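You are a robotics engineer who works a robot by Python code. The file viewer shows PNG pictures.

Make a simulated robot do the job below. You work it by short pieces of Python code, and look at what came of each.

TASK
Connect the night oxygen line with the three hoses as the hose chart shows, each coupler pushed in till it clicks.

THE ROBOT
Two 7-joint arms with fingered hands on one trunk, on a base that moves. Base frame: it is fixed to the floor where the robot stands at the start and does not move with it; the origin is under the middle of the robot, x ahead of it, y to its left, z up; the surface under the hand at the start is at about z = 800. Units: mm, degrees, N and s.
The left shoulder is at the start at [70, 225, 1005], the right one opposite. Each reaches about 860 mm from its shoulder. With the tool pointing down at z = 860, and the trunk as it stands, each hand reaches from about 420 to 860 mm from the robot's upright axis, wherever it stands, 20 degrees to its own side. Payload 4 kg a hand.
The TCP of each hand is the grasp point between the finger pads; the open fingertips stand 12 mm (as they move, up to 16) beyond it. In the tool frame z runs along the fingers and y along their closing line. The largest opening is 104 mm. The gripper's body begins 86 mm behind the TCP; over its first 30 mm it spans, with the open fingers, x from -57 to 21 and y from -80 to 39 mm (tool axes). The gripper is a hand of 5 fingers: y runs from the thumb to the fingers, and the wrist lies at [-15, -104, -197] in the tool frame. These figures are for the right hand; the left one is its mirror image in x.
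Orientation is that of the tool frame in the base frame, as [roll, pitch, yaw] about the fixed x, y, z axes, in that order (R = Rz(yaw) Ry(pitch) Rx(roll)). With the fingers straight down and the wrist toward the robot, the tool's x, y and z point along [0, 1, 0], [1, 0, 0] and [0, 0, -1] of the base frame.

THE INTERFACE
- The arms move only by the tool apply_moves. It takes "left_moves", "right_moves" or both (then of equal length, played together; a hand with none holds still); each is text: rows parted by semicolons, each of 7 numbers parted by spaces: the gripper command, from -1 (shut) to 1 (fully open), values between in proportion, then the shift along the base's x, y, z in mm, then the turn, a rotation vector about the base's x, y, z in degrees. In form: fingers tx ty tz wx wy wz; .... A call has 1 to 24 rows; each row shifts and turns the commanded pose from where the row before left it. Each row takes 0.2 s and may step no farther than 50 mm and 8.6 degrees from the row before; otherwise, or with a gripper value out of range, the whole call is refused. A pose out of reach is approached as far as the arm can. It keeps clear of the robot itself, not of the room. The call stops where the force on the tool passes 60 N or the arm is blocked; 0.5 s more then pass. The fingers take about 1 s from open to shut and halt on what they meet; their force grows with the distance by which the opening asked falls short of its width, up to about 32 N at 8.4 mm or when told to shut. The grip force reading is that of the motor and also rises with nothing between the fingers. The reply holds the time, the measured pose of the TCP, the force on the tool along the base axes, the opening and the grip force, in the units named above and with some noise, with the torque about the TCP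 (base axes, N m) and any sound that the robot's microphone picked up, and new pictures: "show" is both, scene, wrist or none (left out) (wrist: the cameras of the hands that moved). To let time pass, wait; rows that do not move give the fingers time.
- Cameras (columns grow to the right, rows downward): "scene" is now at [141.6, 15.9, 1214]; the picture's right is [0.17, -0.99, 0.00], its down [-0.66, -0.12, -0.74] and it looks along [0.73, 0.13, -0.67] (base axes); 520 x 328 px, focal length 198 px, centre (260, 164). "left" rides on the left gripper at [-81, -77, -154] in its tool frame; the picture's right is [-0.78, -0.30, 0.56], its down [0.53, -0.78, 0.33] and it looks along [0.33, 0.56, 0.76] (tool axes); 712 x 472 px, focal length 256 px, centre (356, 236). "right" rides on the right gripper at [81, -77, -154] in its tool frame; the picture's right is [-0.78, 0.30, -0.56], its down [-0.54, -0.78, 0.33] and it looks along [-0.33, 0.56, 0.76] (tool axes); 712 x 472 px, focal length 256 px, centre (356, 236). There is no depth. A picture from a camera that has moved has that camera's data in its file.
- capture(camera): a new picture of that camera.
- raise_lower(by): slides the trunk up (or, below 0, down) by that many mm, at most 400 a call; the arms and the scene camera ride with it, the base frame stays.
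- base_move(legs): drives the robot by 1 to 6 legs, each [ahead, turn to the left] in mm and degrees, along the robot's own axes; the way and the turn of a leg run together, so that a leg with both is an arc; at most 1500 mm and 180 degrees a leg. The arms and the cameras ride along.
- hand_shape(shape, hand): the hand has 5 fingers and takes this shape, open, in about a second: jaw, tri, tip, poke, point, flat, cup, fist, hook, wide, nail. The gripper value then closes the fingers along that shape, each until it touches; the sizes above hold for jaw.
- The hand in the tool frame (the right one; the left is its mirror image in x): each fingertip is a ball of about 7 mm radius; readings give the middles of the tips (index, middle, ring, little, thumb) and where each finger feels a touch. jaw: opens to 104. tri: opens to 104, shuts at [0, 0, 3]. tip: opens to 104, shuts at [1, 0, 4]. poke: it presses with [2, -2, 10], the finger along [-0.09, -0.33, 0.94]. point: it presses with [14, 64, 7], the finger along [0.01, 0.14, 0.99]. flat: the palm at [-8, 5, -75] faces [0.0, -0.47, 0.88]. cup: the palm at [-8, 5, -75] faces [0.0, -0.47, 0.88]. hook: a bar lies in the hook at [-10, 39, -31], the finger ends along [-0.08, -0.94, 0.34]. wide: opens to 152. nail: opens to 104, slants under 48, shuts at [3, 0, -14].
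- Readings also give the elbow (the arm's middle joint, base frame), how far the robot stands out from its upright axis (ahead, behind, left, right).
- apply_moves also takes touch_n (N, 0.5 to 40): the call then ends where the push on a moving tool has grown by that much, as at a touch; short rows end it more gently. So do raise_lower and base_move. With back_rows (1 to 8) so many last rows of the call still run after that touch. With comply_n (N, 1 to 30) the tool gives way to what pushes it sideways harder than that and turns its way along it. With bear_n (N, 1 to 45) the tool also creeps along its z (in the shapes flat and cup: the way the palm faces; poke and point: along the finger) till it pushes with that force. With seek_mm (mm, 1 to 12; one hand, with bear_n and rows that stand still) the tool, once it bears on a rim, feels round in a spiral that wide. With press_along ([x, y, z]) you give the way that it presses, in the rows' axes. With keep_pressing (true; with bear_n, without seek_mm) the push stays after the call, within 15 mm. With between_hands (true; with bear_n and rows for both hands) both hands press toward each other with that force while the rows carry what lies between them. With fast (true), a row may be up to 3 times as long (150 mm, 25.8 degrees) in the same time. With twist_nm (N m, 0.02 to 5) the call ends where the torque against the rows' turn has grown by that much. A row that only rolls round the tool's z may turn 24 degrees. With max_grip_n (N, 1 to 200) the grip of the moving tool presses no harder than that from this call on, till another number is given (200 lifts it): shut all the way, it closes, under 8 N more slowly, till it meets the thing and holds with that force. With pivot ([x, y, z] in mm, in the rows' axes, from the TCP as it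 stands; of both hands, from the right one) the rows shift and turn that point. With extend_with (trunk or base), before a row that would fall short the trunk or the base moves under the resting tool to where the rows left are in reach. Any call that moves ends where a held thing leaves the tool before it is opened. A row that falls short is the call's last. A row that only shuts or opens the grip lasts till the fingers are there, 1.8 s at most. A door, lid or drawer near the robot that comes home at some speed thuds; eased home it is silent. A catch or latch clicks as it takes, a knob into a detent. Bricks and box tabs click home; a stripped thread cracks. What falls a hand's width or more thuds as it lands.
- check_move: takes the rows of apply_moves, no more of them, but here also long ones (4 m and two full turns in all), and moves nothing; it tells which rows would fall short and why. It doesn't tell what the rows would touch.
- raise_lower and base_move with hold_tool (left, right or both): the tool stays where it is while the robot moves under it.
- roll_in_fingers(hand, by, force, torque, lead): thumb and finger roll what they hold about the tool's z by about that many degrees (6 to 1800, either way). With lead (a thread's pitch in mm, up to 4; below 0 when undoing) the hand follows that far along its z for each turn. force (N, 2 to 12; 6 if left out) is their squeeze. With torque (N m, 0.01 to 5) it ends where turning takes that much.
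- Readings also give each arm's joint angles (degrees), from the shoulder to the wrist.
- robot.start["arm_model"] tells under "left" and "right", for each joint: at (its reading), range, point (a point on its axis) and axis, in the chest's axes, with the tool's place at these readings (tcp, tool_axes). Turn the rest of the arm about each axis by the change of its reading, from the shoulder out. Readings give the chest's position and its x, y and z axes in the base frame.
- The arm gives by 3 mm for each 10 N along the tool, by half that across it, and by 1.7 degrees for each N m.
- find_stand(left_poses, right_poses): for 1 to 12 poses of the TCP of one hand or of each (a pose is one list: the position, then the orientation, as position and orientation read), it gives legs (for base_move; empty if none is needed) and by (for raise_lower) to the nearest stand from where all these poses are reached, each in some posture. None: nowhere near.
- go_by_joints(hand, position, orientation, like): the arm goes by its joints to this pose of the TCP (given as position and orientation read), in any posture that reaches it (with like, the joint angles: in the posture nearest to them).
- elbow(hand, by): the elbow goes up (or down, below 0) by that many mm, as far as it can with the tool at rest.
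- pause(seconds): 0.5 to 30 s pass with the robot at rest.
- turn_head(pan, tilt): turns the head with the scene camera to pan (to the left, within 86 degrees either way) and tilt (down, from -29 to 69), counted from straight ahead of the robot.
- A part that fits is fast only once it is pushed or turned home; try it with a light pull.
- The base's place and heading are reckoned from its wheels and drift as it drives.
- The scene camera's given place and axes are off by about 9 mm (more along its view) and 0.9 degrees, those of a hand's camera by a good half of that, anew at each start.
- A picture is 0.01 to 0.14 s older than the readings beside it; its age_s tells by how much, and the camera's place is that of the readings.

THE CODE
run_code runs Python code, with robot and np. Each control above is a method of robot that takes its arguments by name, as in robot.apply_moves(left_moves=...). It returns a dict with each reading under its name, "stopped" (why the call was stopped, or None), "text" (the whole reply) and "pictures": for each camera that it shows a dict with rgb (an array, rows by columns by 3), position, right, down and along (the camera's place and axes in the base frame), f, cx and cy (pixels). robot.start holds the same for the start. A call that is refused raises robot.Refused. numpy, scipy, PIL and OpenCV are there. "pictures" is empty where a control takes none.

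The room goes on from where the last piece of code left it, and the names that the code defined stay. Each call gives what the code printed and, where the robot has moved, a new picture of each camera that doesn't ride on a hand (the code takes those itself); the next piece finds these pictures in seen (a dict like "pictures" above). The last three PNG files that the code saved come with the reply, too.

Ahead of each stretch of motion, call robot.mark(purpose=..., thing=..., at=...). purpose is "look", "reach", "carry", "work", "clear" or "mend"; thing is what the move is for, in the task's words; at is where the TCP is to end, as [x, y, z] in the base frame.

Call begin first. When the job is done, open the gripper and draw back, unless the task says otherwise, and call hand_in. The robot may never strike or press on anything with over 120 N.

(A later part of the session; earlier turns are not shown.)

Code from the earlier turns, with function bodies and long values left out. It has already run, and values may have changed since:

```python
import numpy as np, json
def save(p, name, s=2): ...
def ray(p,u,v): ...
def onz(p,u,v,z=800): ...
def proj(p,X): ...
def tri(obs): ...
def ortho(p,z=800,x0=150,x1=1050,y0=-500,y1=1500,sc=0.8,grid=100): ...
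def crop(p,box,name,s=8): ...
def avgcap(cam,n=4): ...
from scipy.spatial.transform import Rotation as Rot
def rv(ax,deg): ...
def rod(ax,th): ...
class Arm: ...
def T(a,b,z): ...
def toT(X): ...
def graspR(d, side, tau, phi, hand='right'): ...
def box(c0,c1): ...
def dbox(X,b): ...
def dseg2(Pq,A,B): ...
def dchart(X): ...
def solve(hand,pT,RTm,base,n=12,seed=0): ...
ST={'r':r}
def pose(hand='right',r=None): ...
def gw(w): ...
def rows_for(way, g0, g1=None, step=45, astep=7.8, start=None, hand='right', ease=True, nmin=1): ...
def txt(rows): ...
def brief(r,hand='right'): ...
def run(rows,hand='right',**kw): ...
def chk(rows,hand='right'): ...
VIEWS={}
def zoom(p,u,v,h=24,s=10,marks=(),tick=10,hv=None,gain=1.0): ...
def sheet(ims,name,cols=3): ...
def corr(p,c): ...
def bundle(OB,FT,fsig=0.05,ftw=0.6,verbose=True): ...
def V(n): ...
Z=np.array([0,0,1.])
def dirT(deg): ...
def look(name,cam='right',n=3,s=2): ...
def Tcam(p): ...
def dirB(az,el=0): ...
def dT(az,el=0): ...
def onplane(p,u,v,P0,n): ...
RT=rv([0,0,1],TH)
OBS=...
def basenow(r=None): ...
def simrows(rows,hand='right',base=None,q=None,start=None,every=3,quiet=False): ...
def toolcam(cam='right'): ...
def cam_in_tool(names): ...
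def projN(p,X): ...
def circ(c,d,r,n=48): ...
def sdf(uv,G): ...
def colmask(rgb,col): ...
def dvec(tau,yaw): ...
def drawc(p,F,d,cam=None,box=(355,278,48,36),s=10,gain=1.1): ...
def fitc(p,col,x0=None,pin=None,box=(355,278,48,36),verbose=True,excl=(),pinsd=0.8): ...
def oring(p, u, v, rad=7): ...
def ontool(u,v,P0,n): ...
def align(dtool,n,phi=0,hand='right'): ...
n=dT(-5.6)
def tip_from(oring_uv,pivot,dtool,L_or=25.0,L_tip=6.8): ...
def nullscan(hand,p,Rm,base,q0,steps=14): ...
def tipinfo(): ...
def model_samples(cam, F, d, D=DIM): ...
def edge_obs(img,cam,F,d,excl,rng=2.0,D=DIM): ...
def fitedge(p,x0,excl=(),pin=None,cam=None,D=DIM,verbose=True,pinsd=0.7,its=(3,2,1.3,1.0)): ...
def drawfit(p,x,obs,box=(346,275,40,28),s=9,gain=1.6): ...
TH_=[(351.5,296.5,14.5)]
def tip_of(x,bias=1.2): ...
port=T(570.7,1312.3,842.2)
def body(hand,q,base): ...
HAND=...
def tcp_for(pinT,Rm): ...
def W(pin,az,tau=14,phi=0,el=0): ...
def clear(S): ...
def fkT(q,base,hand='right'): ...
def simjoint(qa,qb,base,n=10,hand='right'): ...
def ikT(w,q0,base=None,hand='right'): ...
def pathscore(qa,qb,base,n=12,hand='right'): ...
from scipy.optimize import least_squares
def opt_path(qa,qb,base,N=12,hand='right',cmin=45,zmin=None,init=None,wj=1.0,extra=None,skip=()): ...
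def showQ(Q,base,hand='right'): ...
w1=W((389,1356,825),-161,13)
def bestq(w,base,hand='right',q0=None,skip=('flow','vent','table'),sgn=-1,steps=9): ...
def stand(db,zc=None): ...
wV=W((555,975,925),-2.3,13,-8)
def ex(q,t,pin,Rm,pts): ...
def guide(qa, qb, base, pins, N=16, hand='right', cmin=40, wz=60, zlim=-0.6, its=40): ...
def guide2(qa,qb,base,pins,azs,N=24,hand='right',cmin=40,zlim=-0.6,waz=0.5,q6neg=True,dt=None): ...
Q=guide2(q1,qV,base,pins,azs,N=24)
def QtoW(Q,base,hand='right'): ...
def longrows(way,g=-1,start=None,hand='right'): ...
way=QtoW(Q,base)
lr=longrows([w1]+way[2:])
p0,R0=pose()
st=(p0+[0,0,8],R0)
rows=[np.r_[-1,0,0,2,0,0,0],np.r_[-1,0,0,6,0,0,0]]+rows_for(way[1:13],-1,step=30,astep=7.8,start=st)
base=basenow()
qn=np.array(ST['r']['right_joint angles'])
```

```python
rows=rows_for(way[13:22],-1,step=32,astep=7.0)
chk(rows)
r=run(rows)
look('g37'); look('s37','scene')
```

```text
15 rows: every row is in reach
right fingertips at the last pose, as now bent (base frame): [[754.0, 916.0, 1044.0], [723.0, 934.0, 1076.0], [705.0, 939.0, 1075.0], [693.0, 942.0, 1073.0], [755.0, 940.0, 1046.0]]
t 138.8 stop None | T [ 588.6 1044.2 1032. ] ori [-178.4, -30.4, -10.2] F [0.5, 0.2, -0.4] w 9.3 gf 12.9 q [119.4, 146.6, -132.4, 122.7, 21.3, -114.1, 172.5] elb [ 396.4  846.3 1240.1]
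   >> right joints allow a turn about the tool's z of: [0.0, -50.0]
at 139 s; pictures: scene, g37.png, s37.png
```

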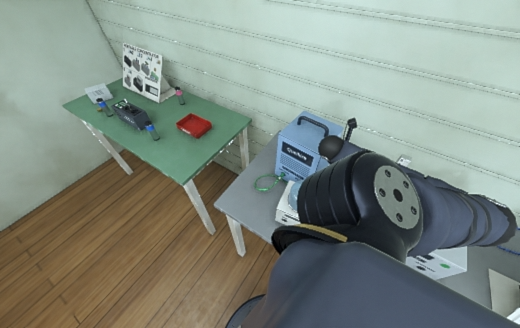

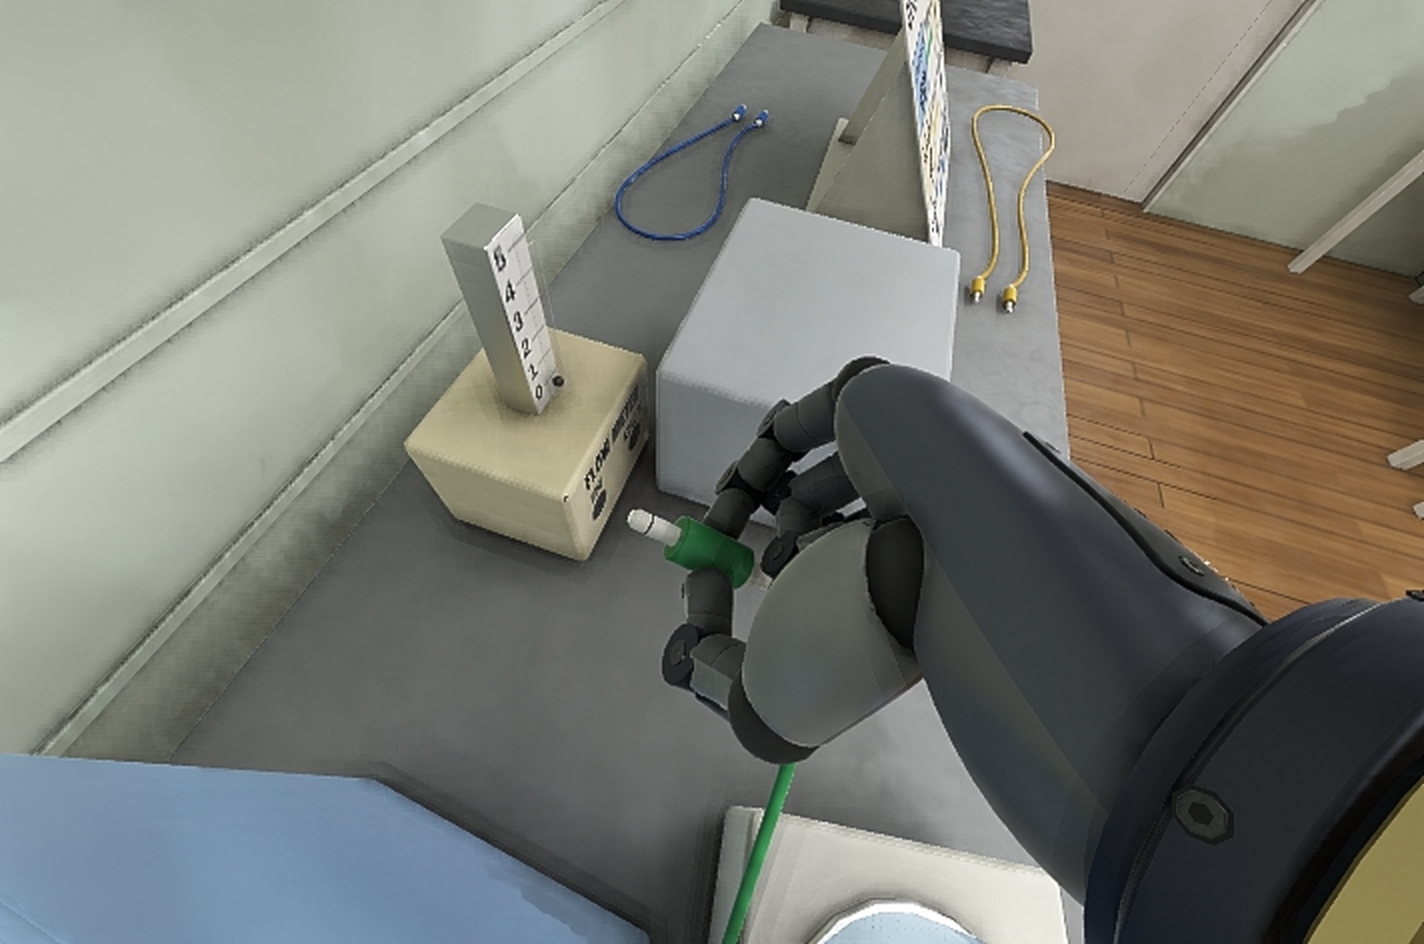

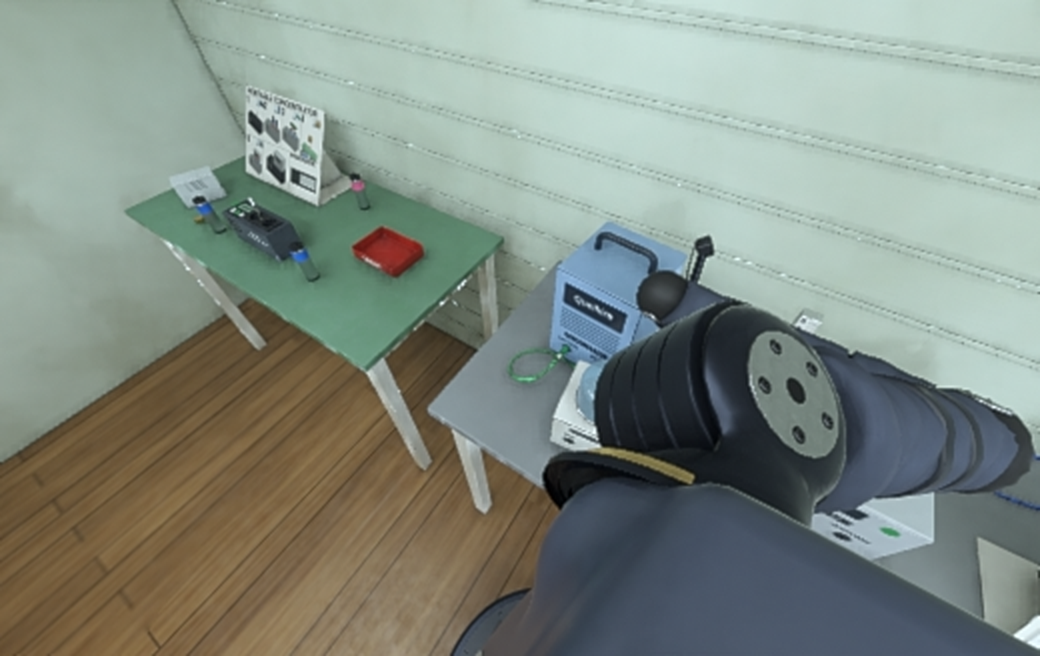

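```python
p=Tcam(V('g37')); print(p['position'])
for nm,u,v,z in [('fl bot FL',584,560,800),('fl bot BL',452,519,800),('fl top FL',566,497,900),('fl top FR',645,355,900),('fl top BL',405,443,900),('fl top BR',556,327,900),('IN',599,504,842.2),('OUT',634,438,842.2),('v bot BL',660,490,800),('v top BL',660,368,950),('v top BR',750,198,950),('v top FR',958,252,950),('hum top BR',729,807,910),('hum top FR',1058,878,910),('conc top BR',375,777,1062),('table back',170,760,800),('table back',470,400,800),('table back',555,275,800),('blue1',738,114,807),('blue2',762,118,807),('blue apex',668,239,803),('y1',978,290,807),('y2',1010,298,807),('yapex',1000,106,803),('chart foot',940,245,800),('front edge',1050,220,800),('front edge',1065,440,800)]:
    print(nm,np.round(onz(p,u/2,v/2,z),1))
sheet([zoom(VIEWS['g37'],305,230,h=45,s=10,hv=60),zoom(VIEWS['g37'],355,278,h=48,s=9,hv=36)],'z.png',2)
```

```text
[ 577.  1111.5 1199.3]
fl bot FL [694.3 974.9 800. ]
fl bot BL [812.2 978.4 800. ]
fl top FL [694.9 972.8 900. ]
fl top FR [695.4 832.3 900. ]
fl top BL [814.  972.4 900. ]
fl top BR [774.2 830.7 900. ]
IN [691.2 942.8 842.2]
OUT [690.4 873.6 842.2]
v bot BL [660.  890.8 800. ]
v top BL [662.1 886.2 950. ]
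v top BR [661.9 660.8 950. ]
v top FR [474.1 660.  950. ]
hum top BR [ 544.2 1103.8  910. ]
hum top FR [ 388.2 1083.4  910. ]
conc top BR [ 637.9 1126.4 1062. ]
table back [ 878.  1185.1  800. ]
table back [868.  860.8 800. ]
table back [881.6 657.6 800. ]
blue1 [797.6 163.1 807. ]
blue2 [757.2 156.4 807. ]
blue apex [783.7 537.2 803. ]
y1 [386.  474.7 807. ]
y2 [345.3 473.5 807. ]
yapex [ 356.  -138.1  803. ]
chart foot [437.7 382.7 800. ]
front edge [278.5 238.3 800. ]
front edge [285.9 684.3 800. ]
at 139 s; pictures: z.png
```

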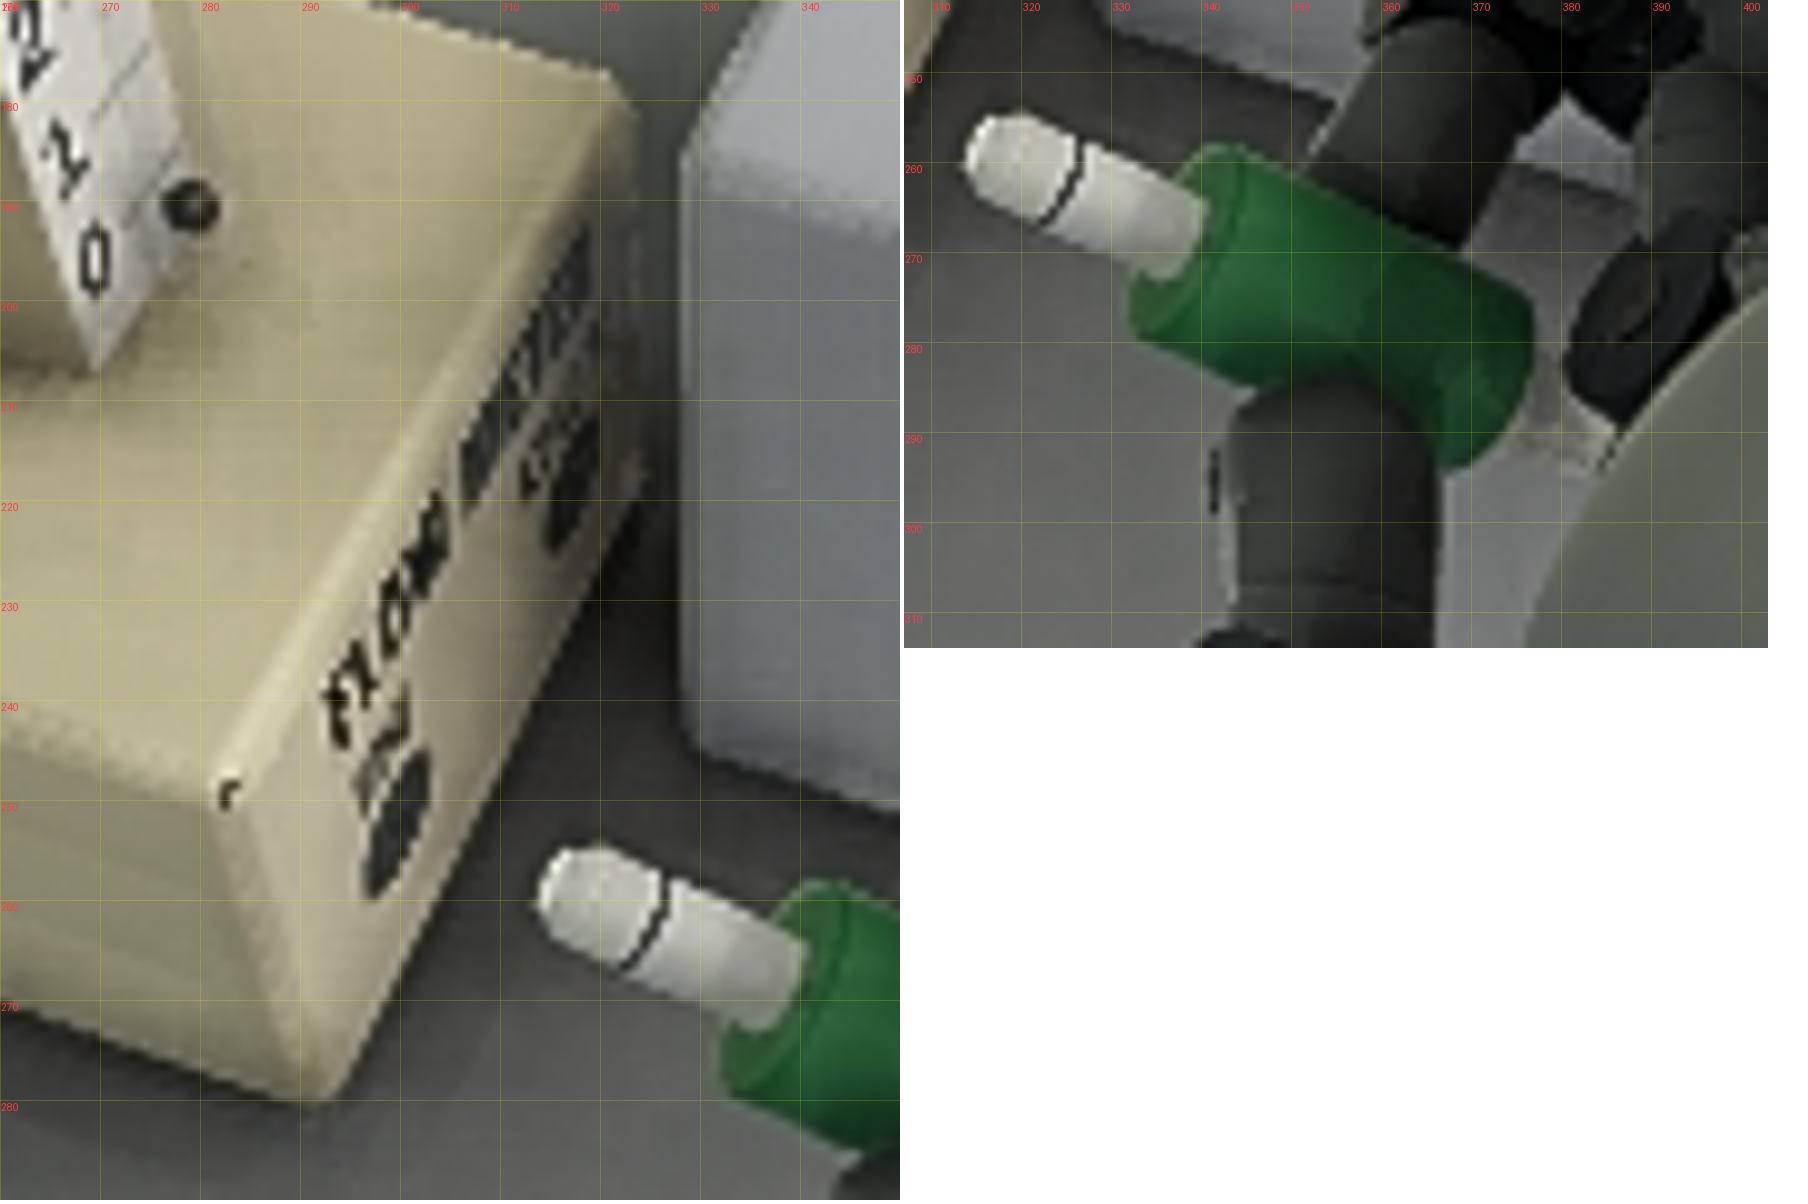

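```python
OBS['flow']=(np.array([691.,833,800]),np.array([815.,977,900])); OBS['vent']=(np.array([470.,655,800]),np.array([662.,890,952]))
qn=np.array(ST['r']['right_joint angles'])
WS=[W((585,985,935),-1,13,-8),W((648,944,846),-1,13,-20),W((686,943,842),-1,13,-20)]
def bestflip(w,base,q0):
    best=None
    for m,qq,el,e,S in nullscan('right',w[0],w[1],base,q0,steps=7):
        if e>2e-3: continue
        c=clear(S[:20]); sc=min(m*2,min(c.values())+10)
        if best is None or sc>best[0]: best=(sc,m,qq,el,{k:round(v) for k,v in clear(S).items() if v<45})
    return best
for db in (-100,0,100,200):
  for zc in (1230,1280,1330,1383,1430):
    base=stand(db,zc); s=''
    for w in WS:
        b=bestflip(w,base,np.array([130,142,-138,80,20,-100,160.]))
        s+='  | none' if b is None else '  | %.0f %s'%(b[1],np.round(b[2]).astype(int))
    print(db,zc,s)
```

```text
-100 1230   | -7 [ 104  123 -122  113   60 -120  179]  | -2 [ 127  123 -149   88   41 -116  164]  | -0 [  94   99 -147   79   73  -91  172]
-100 1280   | -5 [ 117  125 -136  109   52 -118  177]  | -3 [ 146  137 -149   80   15 -118  149]  | 2 [ 160  144 -137   70  -11 -113  131]
-100 1330   | -2 [ 129  130 -146  103   42 -117  173]  | 1 [ 158  146 -145   70   -4 -111  141]  | 2 [ 166  145 -140   59  -13 -105  134]
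-100 1383   | -3 [ 143  141 -150   95   23 -117  162]  | -2 [ 165  147 -149   56   -7 -102  143]  | -3 [ 172  143 -150   42   -8  -95  141]
-100 1430   | -4 [ 153  151 -147   87    5 -113  151]  | -5 [ 174  147 -152   39  -11  -92  146]  | -35 [ 190  137 -182    7   10  -75  148]
0 1230   | 3 [  94  138 -117  119   53 -112  169]  | 8 [ 110  132 -139   92   39 -106  161]  | 9 [ 118  132 -138   83   33 -106  152]
0 1280   | 3 [ 106  140 -128  114   43 -112  167]  | 4 [ 127  140 -143   85   22 -108  152]  | 7 [ 134  140 -140   75   15 -105  143]
0 1330   | 3 [ 117  144 -136  108   34 -110  163]  | 2 [ 138  144 -145   75   12 -103  148]  | 3 [ 145  144 -141   64    5  -99  140]
0 1383   | 3 [ 122  143 -144  100   30 -105  164]  | -1 [ 149  148 -146   62    2  -96  145]  | 1 [ 157  146 -140   49   -6  -89  138]
0 1430   | -1 [ 132  148 -147   92   21 -102  159]  | -3 [ 159  150 -143   46   -9  -87  143]  | 1 [ 169  143 -144   26  -11  -76  142]
100 1230   | 1 [  67  143 -120  118   59  -82  171]  | 8 [  99  139 -137   91   38  -94  158]  | 9 [ 102  135 -138   82   39  -90  153]
100 1280   | 1 [  80  142 -128  113   51  -86  171]  | 5 [ 112  142 -142   83   29  -93  154]  | 5 [ 120  142 -138   73   23  -92  145]
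100 1330   | 3 [  93  143 -136  107   43  -88  169]  | 1 [ 124  146 -144   73   19  -91  150]  | 2 [ 132  145 -139   62   13  -88  141]
100 1383   | 1 [ 106  146 -143   99   35  -89  166]  | -2 [ 136  149 -145   60   10  -85  146]  | 1 [ 142  144 -146   47   10  -79  143]
100 1430   | -3 [ 117  150 -146   91   26  -88  161]  | -3 [ 148  150 -143   44   -1  -77  144]  | 3 [ 160  144 -137   21  -11  -65  139]
200 1230   | 2 [  55  145 -130  111   58  -59  170]  | 5 [  89  141 -142   84   42  -76  158]  | 6 [  97  141 -139   74   39  -77  148]
200 1280   | 2 [  68  144 -136  107   51  -64  170]  | 1 [ 102  143 -146   76   34  -77  154]  | 4 [ 111  143 -141   65   30  -76  145]
200 1330   | 2 [  81  145 -142  101   45  -68  169]  | -0 [ 115  146 -147   66   26  -75  150]  | 2 [ 124  145 -142   53   20  -73  141]
200 1383   | -0 [  94  147 -147   93   38  -70  166]  | -2 [ 129  149 -148   51   16  -70  146]  | 2 [ 139  145 -142   34   10  -64  138]
200 1430   | -4 [ 106  151 -149   85   31  -71  161]  | -1 [ 143  148 -146   31    6  -61  143]  | -24 [ 164  138 -171    2   23  -42  135]
at 139 s; pictures: none, as the robot has not moved
```

```python
base=basenow()
for pin,tau,phi in [((575,980,1025),13,-8),((585,975,1015),13,-10),((590,975,1015),18,-10)]:
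    w=W(pin,0,tau,phi); b=bestflip(w,base,qn); print(pin,b[1],np.round(b[2]),np.round(b[3]),b[4])
    b=bestflip(W((pin[0],pin[1],pin[2]-125),0,tau,phi),stand(0,base[3]-125),qn); print('  lowered',b[4])
    chk(rows_for([w],-1,step=30,astep=6))
x,obs=fitedge(VIEWS['g37'],np.r_[16.5,-1,-10.5,14,-3],TH_); print(tip_of(x))
drawfit(VIEWS['g37'],x,obs).save('fit.png')
```

```text
(575, 980, 1025) 3.3686198180828626 [ 108.  143. -130.  115.   39. -112.  165.] [ 413.  834. 1290.] {}
  lowered {'vent': 37, 'conc': 26, 'bottle': 45}
5 rows: every row is in reach
right fingertips at the last pose, as now bent (base frame): [[734.0, 853.0, 1025.0], [716.0, 876.0, 1063.0], [698.0, 882.0, 1067.0], [686.0, 885.0, 1069.0], [736.0, 877.0, 1024.0]]
(585, 975, 1015) 4.296074293459441 [ 109.  141. -132.  111.   38. -111.  165.] [ 420.  841. 1289.] {}
  lowered {'vent': 33, 'conc': 20, 'bottle': 39, 'cap': 44}
5 rows: every row is in reach
right fingertips at the last pose, as now bent (base frame): [[743.0, 847.0, 1015.0], [725.0, 871.0, 1053.0], [708.0, 877.0, 1056.0], [695.0, 880.0, 1058.0], [745.0, 871.0, 1013.0]]
(590, 975, 1015) 3.5480300468402675 [ 109.  142. -134.  112.   34. -110.  168.] [ 418.  840. 1288.] {}
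  lowered {'vent': 33, 'conc': 27, 'bottle': 31, 'cap': 35}
4 rows: every row is in reach
right fingertips at the last pose, as now bent (base frame): [[748.0, 846.0, 1016.0], [727.0, 870.0, 1051.0], [709.0, 876.0, 1053.0], [696.0, 879.0, 1054.0], [750.0, 870.0, 1013.0]]
F [ 17.3  -0.9 -12.2] tau 4.1 yaw -4.9 tip [ 33.8  -2.3 -11. ] n 67 rms 0.29 {'f': 0.02, 'r': 0.05, 'o': 0.07, 't': 0.2} axis@pinch [  3.5   0.3 -13.2]
[ 34.1  -2.8 -12. ]
at 139 s; pictures: scene, fit.png
```

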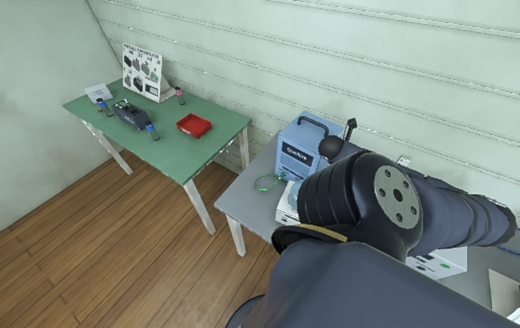

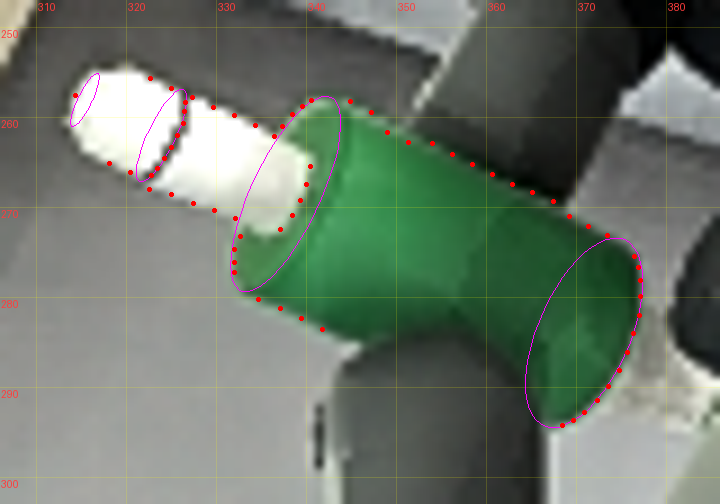

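```python
w=W((578,978,1020),0,11,-9)
robot.mark(purpose='carry',thing='green hose coupler to FLOW METER IN',at=[float(v) for v in w[0]-[0,0,125]])
r=run(rows_for([w],-1,step=30,astep=6))
if not r['stopped']:
    r=robot.raise_lower(by=-125); ST['r']=r; brief(r); print(r['chest position'])
look('g38',n=5)
x,obs=fitedge(VIEWS['g38'],x,TH_); print(tip_of(x))
sheet([drawfit(VIEWS['g38'],x,obs)],'fit.png',1)
```

```text
t 140.2 stop None | T [ 576.7  974.5 1005. ] ori [170.8, -11.1, -8.4] F [-0.3, 0.2, -0.6] w 9.3 gf 12.8 q [104.7, 139.5, -131.2, 112.9, 44.1, -108.8, 167.9] elb [ 427.2  843.1 1308.5]
   >> right joints allow a turn about the tool's z of: [10.0, -150.0]
t 142.3 stop None | T [577.4 974.4 880.3] ori [170.8, -11.1, -8.4] F [-0.1, 0.1, 0.3] w 9.3 gf 12.9 q [105.2, 139.5, -131.6, 112.6, 43.7, -108.8, 167.8] elb [ 427.9  841.7 1183.1]
[147.2, 982.3, 1260.0]
F [ 17.4  -1.  -12. ] tau 5.8 yaw -5.4 tip [ 33.8  -2.6 -10.3] n 64 rms 0.24 {'f': -0.04, 'r': 0.1, 'o': 0.13, 't': 0.0} axis@pinch [  3.5   0.3 -13.4]
[ 34.1  -3.1 -11.3]
at 142 s; pictures: scene, g38.png, fit.png
```

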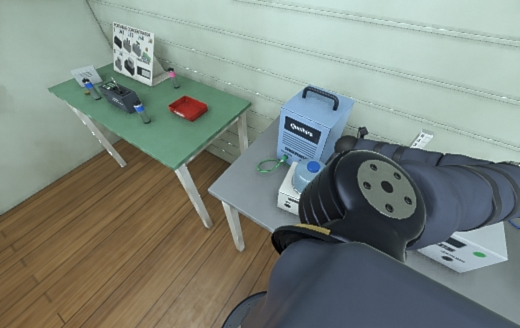

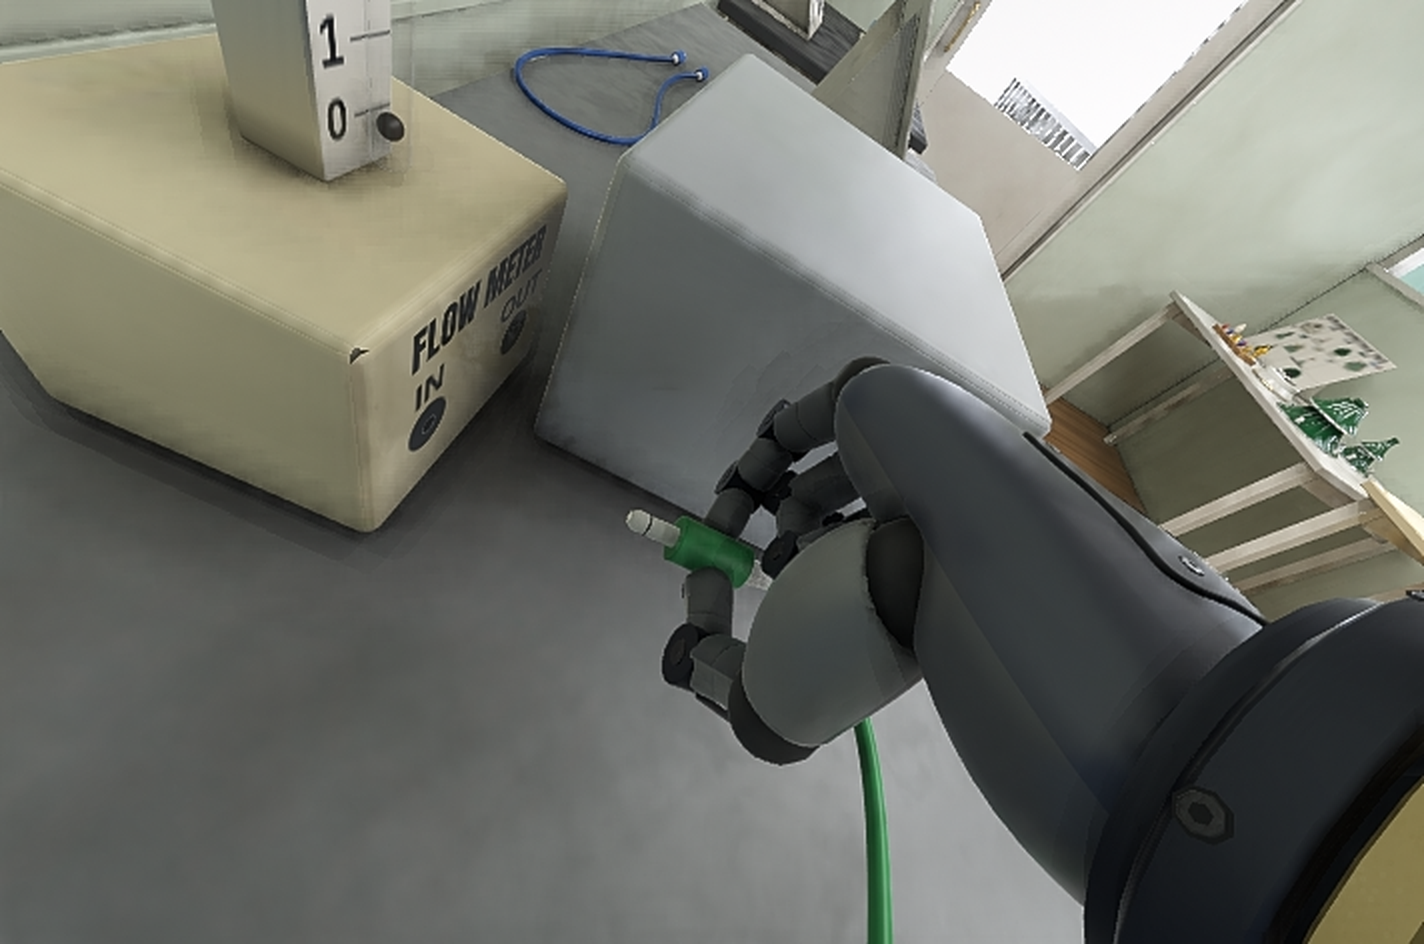

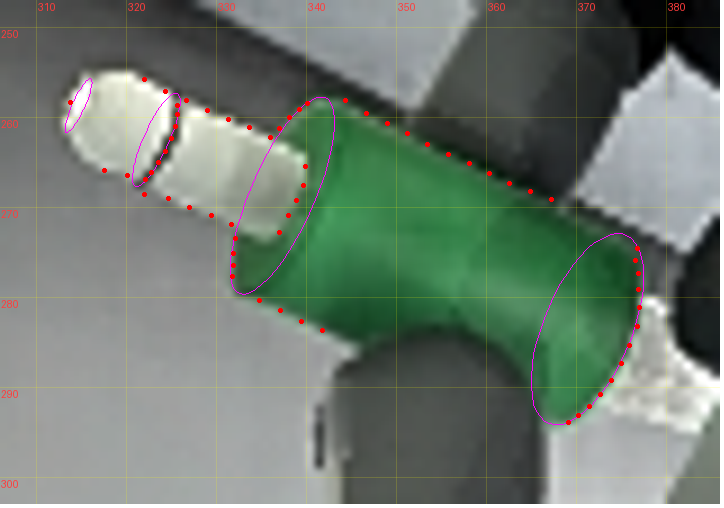

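```python
sheet([zoom(VIEWS['g38'],214,212,h=20,s=20,hv=22,tick=5,gain=1.5),zoom(VIEWS['g38'],257,166,h=20,s=20,hv=22,tick=5,gain=1.5)],'z.png',2)
p=Tcam(V('g38')); print(p['position'])
for nm,u,v,z in [('fl bot FL',372,532,800),('fl bot BL',50,398,800),('fl front bot',450,449,800),('fl front bot2',520,368,800),('fl top FL',357,354,900),('fl top FR',566,181,900),('IN',427.5,425,842.2),('OUT',513,332,842.2),('v bot BL',535,432,800),('v bot side',700,512,800),('v top BL',622,157,950),('v top BR',748,55,950),('v top FR',978,213,950),('v top FL',1050,425,950)]:
    print(nm,np.round(onz(p,u/2,v/2,z),1))
```

```text
[ 622.9 1070.8 1029.1]
fl bot FL [695.  975.5 800. ]
fl bot BL [813.8 977.9 800. ]
fl front bot [692.6 922.2 800. ]
fl front bot2 [692.  851.4 800. ]
fl top FL [698.2 972.1 900. ]
fl top FR [701.2 823.4 900. ]
IN [692.4 944.  842.2]
OUT [693.  872.1 842.2]
v bot BL [664.3 888.8 800. ]
v bot side [562.1 886.7 800. ]
v top BL [665.8 884.6 950. ]
v top BR [664.2 647.9 950. ]
v top FR [466.5 632.  950. ]
v top FL [469.3 881.6 950. ]
at 142 s; pictures: z.png
```

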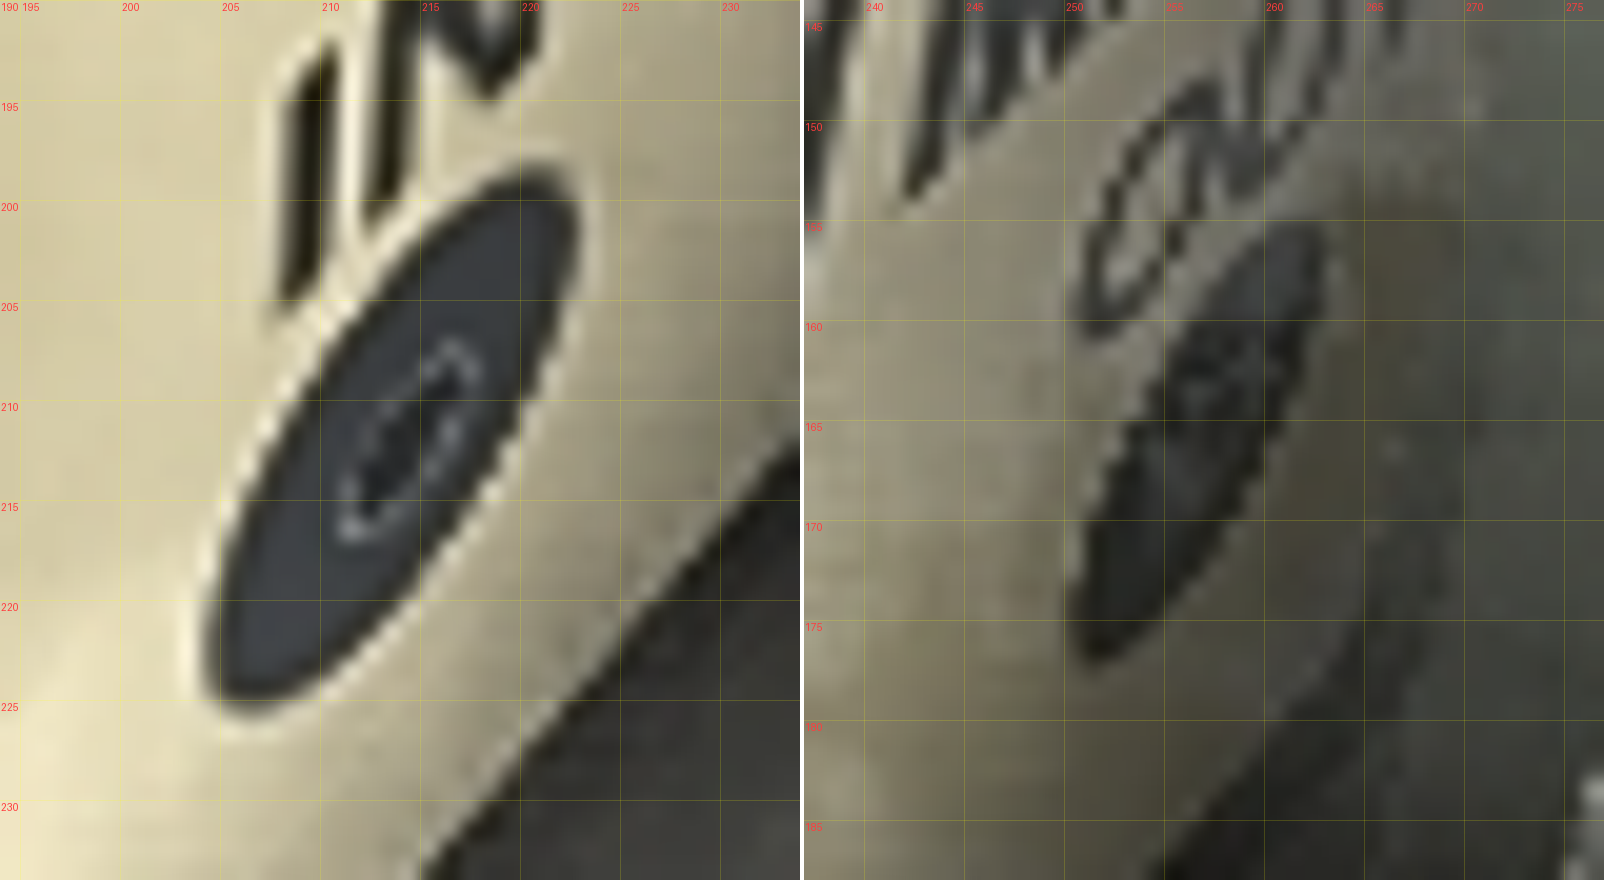

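```python
from scipy.ndimage import map_coordinates, spline_filter
def discpts(c,az,R,th):
    l=np.array([-np.sin(np.radians(az)),np.cos(np.radians(az)),0]); return c+R*(np.outer(np.cos(th),l)+np.outer(np.sin(th),[0,0,1]))
def fitdisc(names,c0,az,R=13.0,zfix=None,freeR=True,skipang=(),verbose=True,draw=None):
    c=np.array(c0,float); th=np.linspace(0,2*np.pi,48,endpoint=False)
    for rng in (2.5,1.5,1.2):
        OBSV=[]
        for nme in names:
            p=Tcam(V(nme)); g=spline_filter(p['rgb'].astype(float).mean(2))
            U=projN(p,discpts(c,az,R,th)); Tn=projN(p,discpts(c,az,R,th+0.01))-U; Nn=np.c_[Tn[:,1],-Tn[:,0]]; Nn/=np.linalg.norm(Nn,axis=1)[:,None]
            cc=projN(p,c[None])[0]; Nn*=np.sign(((U-cc)*Nn).sum(1))[:,None]
            s=np.arange(-rng,rng+.01,0.1); ob=[]
            for i in range(len(th)):
                if any(a0<=np.degrees(th[i])<=a1 for a0,a1 in skipang): continue
                P=U[i]+s[:,None]*Nn[i]; v=map_coordinates(g,[P[:,1]-.5,P[:,0]-.5],prefilter=False); d=np.gradient(v); k=np.argmax(d)
                if 0<k<len(s)-1 and d[k]>1.0: ob.append((i,P[k],Nn[i]))
            OBSV.append((p,ob))
        def res(y):
            e=[]
            for p,ob in OBSV:
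                U=projN(p,discpts(y[:3],az,y[3],th)); e+=[(U[i]-q)@nn/0.3 for i,q,nn in ob]
            if zfix is not None: e.append((y[2]-zfix)*30)
            if not freeR: e.append((y[3]-R)*100)
            return np.array(e)
        sol=least_squares(res,np.r_[c,R],loss='soft_l1'); c=sol.x[:3]; R=sol.x[3]
    if verbose: print(names,'centre',np.round(c,2),'R %.2f'%R,'n',[len(o[1]) for o in OBSV],'rms %.2f'%(0.3*np.sqrt(np.mean(sol.fun**2))),[np.round(projN(p,c[None])[0],2) for p,o in OBSV])
    return c,R
c0=onz(Tcam(V('g38')),214.2,212.0,842.2); print(c0)
fitdisc(['g38'],c0,0,zfix=842.2); fitdisc(['g37'],c0,0,zfix=842.2); fitdisc(['g37','g38'],c0,0); fitdisc(['g38'],c0,0,freeR=False)
print('conc port views for comparison'); print(toT(port),toT(n))
for nme in ['g19','g20','g21','g22','g23']:
    try: fitdisc([nme],toT(port),np.degrees(np.arctan2(toT(n)[1],toT(n)[0])),zfix=842.2)
    except Exception as e: print(nme,e)
```

```text
[692.4 943.4 842.2]
['g38'] centre [692.6 943.5 842.2] R 12.42 n [48] rms 0.11 [array([213.9, 212. ])]
['g37'] centre [690.5 943.3 842.2] R 12.11 n [48] rms 0.13 [array([299.8, 252.4])]
['g37', 'g38'] centre [683.6 959.9 866.3] R 10.85 n [20, 48] rms 0.34 [array([297.8, 255.2]), array([214., 212.])]
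['g38'] centre [695.8 937.6 833.5] R 13.00 n [48] rms 0.11 [array([213.9, 212. ])]
conc port views for comparison
[ 570.7 1312.3  842.2] [ 1.  -0.1  0. ]
['g19'] centre [ 570.7 1312.5  842.2] R 12.35 n [48] rms 0.12 [array([153.2, 204.3])]
['g20'] centre [ 571.3 1311.8  842.2] R 12.33 n [48] rms 0.11 [array([206.7, 213. ])]
['g21'] centre [ 570.6 1313.4  842.2] R 12.35 n [48] rms 0.11 [array([207.1, 214.9])]
['g22'] centre [ 570.7 1312.3  842.2] R 13.00 n [0] rms 0.00 [array([299.5, 255.6])]
['g23'] centre [ 570.7 1312.3  842.2] R 13.00 n [0] rms 0.00 [array([311.6, 258.9])]
at 142 s; pictures: none, as the robot has not moved
```

```python
OBS['flow']=(np.array([692.,833,800]),np.array([815.,977,900])); OBS['vent']=(np.array([468.,650,800]),np.array([664.,889,950]))
port=T(692.4,943.5,842.2); n=dT(0); lt=np.cross(Z,n); tipt=tip_of(x)
def ins(depth,Rm,left=0,up=0): return (port+n*depth+lt*left+Z*up-Rm@tipt,Rm)
base=basenow(); qn=np.array(ST['r']['right_joint angles'])
def handclear(w,hand='right'):
    Hh=HAND.copy()
    if hand=='left': Hh[:,0]*=-1
    S=np.array([np.r_[toT(w[0]+w[1]@h[:3]),h[3]] for h in Hh]); out={}
    for k,b in OBS.items():
        d=dbox(S[:,:3],b)-S[:,3]
        if d.min()<30: out[k]=(round(d.min()),int(d.argmin()))
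    return out
for phi in (-14,-18,-22):
    Rin=align(dvec(6,-4),n,phi)
    for d in (-25,0,17):
        w=ins(d,Rin); b=bestflip(w,base,qn); print(phi,d,'marg %.0f'%b[1],np.round(b[2]),b[4],handclear(w))
```

```text
-14 -25 marg 9 [ 118.  137. -138.   88.   39. -106.  155.] {'vent': 4, 'conc': 27, 'flow': 41} {'vent': (4, 7), 'table': (25, 15)}
-14 0 marg 9 [ 120.  134. -138.   82.   40. -104.  152.] {'vent': 4, 'conc': 27, 'flow': 17} {'vent': (4, 7), 'flow': (17, 5), 'table': (25, 15)}
-14 17 marg 10 [ 126.  136. -135.   77.   32. -105.  145.] {'vent': 8, 'conc': 27, 'flow': 2} {'vent': (8, 7), 'flow': (2, 5), 'table': (25, 15)}
-18 -25 marg 6 [ 119.  135. -141.   86.   39. -108.  156.] {'vent': 6, 'conc': 17, 'flow': 42} {'vent': (6, 7), 'table': (22, 15)}
-18 0 marg 6 [ 126.  136. -139.   80.   31. -109.  148.] {'vent': 6, 'conc': 17, 'flow': 19} {'vent': (6, 7), 'flow': (19, 5), 'table': (22, 15)}
-18 17 marg 8 [ 127.  134. -139.   75.   31. -107.  146.] {'vent': 10, 'conc': 17, 'flow': 3} {'vent': (10, 7), 'flow': (3, 15), 'table': (22, 15)}
-22 -25 marg 2 [ 121.  132. -145.   84.   39. -110.  157.] {'vent': 9, 'conc': 8, 'flow': 43} {'vent': (9, 7), 'table': (20, 15)}
-22 0 marg 4 [ 127.  134. -142.   78.   31. -111.  149.] {'vent': 9, 'conc': 8, 'flow': 20} {'vent': (9, 7), 'flow': (20, 15), 'table': (20, 15)}
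-22 17 marg 4 [ 129.  132. -143.   73.   31. -109.  147.] {'vent': 12, 'conc': 8, 'flow': 3} {'vent': (12, 7), 'flow': (3, 15), 'table': (20, 15)}
at 142 s; pictures: none, as the robot has not moved
```

```python
Rin=align(dvec(6,-4),n,-17)
wa=ins(-48,Rin,left=12,up=14); wb=ins(-20,Rin,left=1)
rows=rows_for([wa,wb],-1,step=16,astep=4); simrows(rows,every=2); chk(rows)
robot.mark(purpose='carry',thing='green hose coupler to FLOW METER IN',at=[float(v) for v in wb[0]])
r=run(rows,touch_n=6)
look('g39',n=5)
x,obs=fitedge(VIEWS['g39'],x,TH_); tipt=tip_of(x); print(tipt); tipinfo()
sheet([drawfit(VIEWS['g39'],x,obs)],'fit.png',1)
```

```text
1 [589.3 964.  862.8] q [ 108.  137. -135.  105.   45. -108.  167.] err 0.000 elb [ 439.  857. 1176.] conc 11
3 [608.5 952.  844.5] q [ 112.  133. -140.   95.   46. -108.  164.] err 0.000 elb [ 453.  878. 1166.] conc 8
5 [632.1 941.9 831.1] q [ 114.  131. -143.   87.   46. -104.  160.] err 0.000 elb [ 459.  890. 1162.] vent 9
6 [639.5 939.4 828.2] q [ 115.  130. -143.   85.   46. -103.  159.] err 0.000 elb [ 461.  893. 1161.] vent 7
worst (7, 'vent', 6)
7 rows: every row is in reach
right fingertips at the last pose, as now bent (base frame): [[793.0, 808.0, 845.0], [783.0, 837.0, 881.0], [766.0, 845.0, 886.0], [754.0, 850.0, 889.0], [797.0, 831.0, 840.0]]
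t 146.4 stop None | T [638.7 940.9 827.2] ori [163.3, -6.9, -11.7] F [-0.8, 0.2, -0.1] w 9.2 gf 13.3 q [112.3, 129.1, -143.5, 85.7, 48.1, -101.4, 160.6] elb [ 463.8  894.3 1170.6]
   >> right joints allow a turn about the tool's z of: [30.0, -360.0]
F [ 17.6  -0.3 -11.7] tau 5.4 yaw -3.0 tip [ 34.1  -1.1 -10.1] n 66 rms 0.20 {'f': -0.11, 'r': 0.04, 'o': 0.11, 't': 0.1} axis@pinch [  3.5   0.5 -13. ]
[ 34.4  -1.7 -11.1]
   tip depth -20.6 left 1.2 up -0.8 | F along -0.8 left 0.1 up -0.1 [3.6, 10.7, -14.4] [2.7, -13.2, -15.8] [[3.2, 6.8, -14.1], None, None, None, [4.3, -7.9, -15.1]]
at 146 s; pictures: scene, g39.png, fit.png
```

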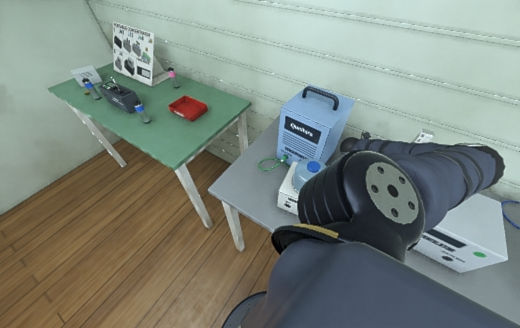

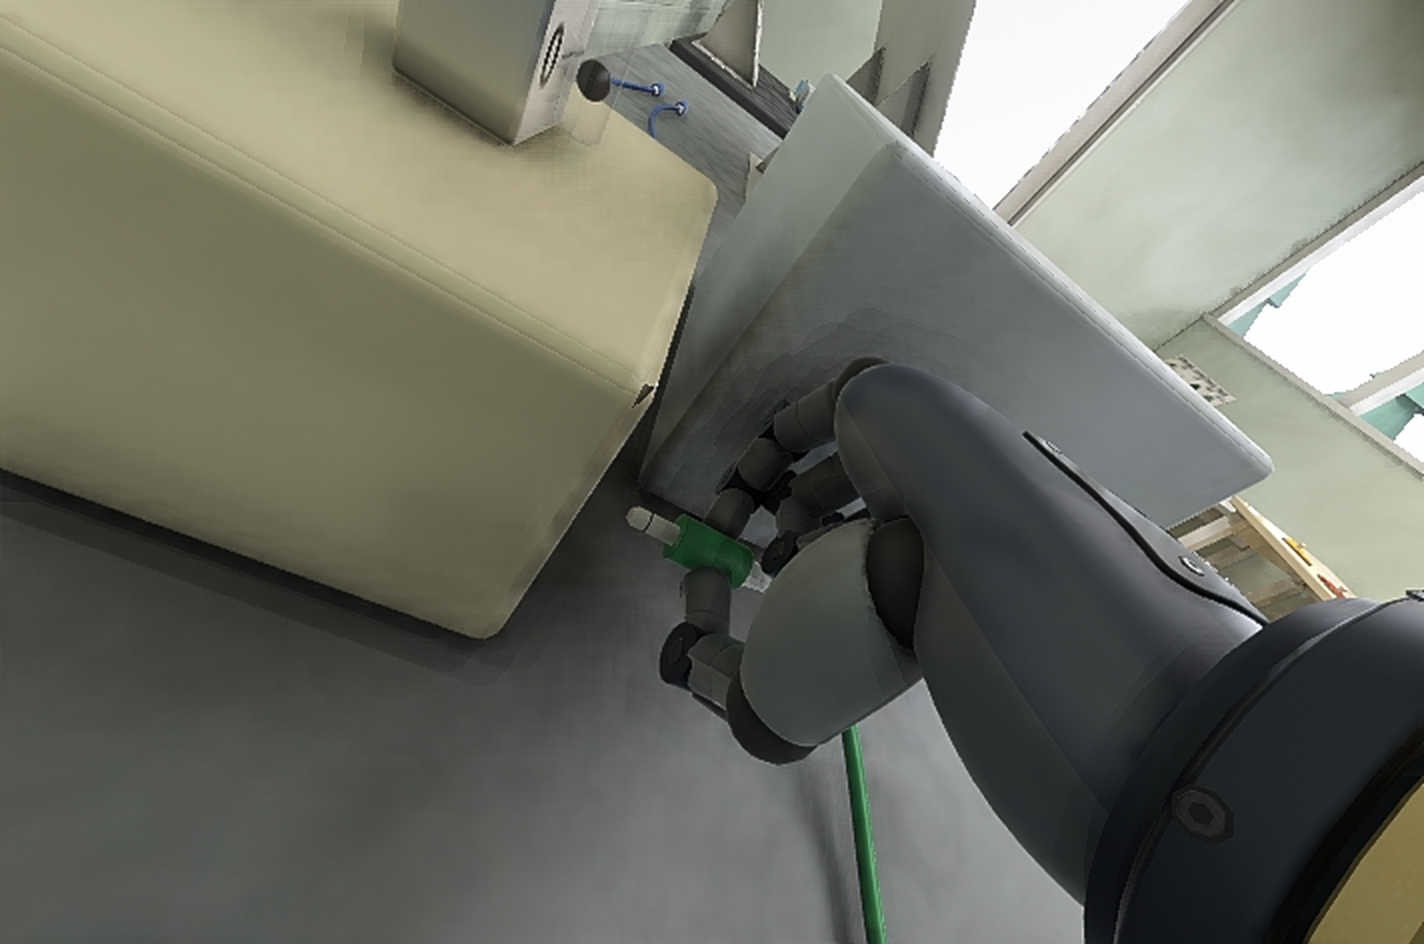

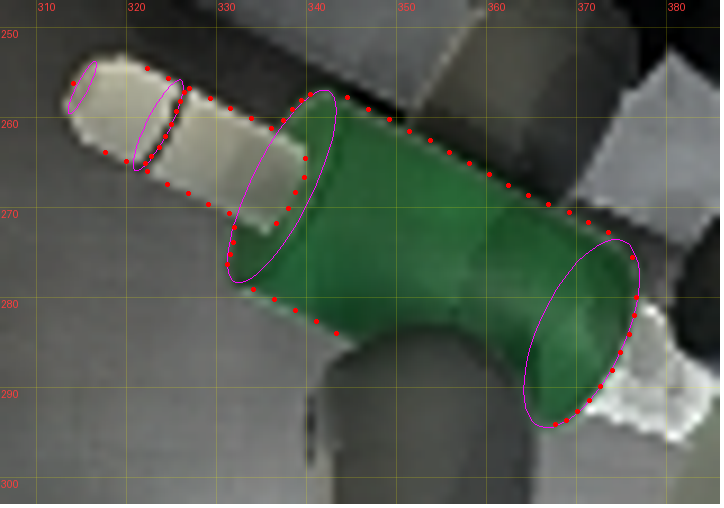

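```python
p0,R0=pose()
wb=ins(-5,R0)
robot.mark(purpose='work',thing='push green coupler into FLOW METER IN',at=[float(v) for v in ins(17,R0)[0]])
rows=rows_for([wb],-1,step=5,astep=4,ease=False)
rows+=[np.r_[-1,n*1.6,0,0,0] for i in range(8)]
r=run(rows,touch_n=2.5); tipinfo()
look('g40',n=4)
sheet([zoom(VIEWS['g40'],335,270,h=60,s=8,hv=45,gain=1.5)],'z.png',1)
```

```text
t 149.1 stop stopped in row 11 (right hand): the force on the tool changed by as much as was asked; the commanded pose now lies on the row's line, as far along as the tool got | T [661.5 939.5 828.2] ori [163.4, -6.9, -12.1] F [-1.7, 2.2, 0.6] w 9.2 gf 13.3 q [113.7, 127.2, -143.8, 80.1, 48.7, -99.7, 157.5] elb [ 468.2  906.9 1171. ]
   >> right joints allow a turn about the tool's z of: [40.0, -360.0] | stopped in row 11 (right hand): the force on the tool changed by as much as was asked; the commanded pose now lies on the row's line, as far along as the tool got
   tip depth 2.2 left -0.4 up 0.3 | F along -2.1 left 1.9 up 0.6 [3.6, 10.7, -14.4] [2.3, -12.2, -15.8] [[3.3, 7.4, -14.3], None, None, None, [3.1, -7.8, -15.4]]
at 149 s; pictures: scene, g40.png, z.png
```

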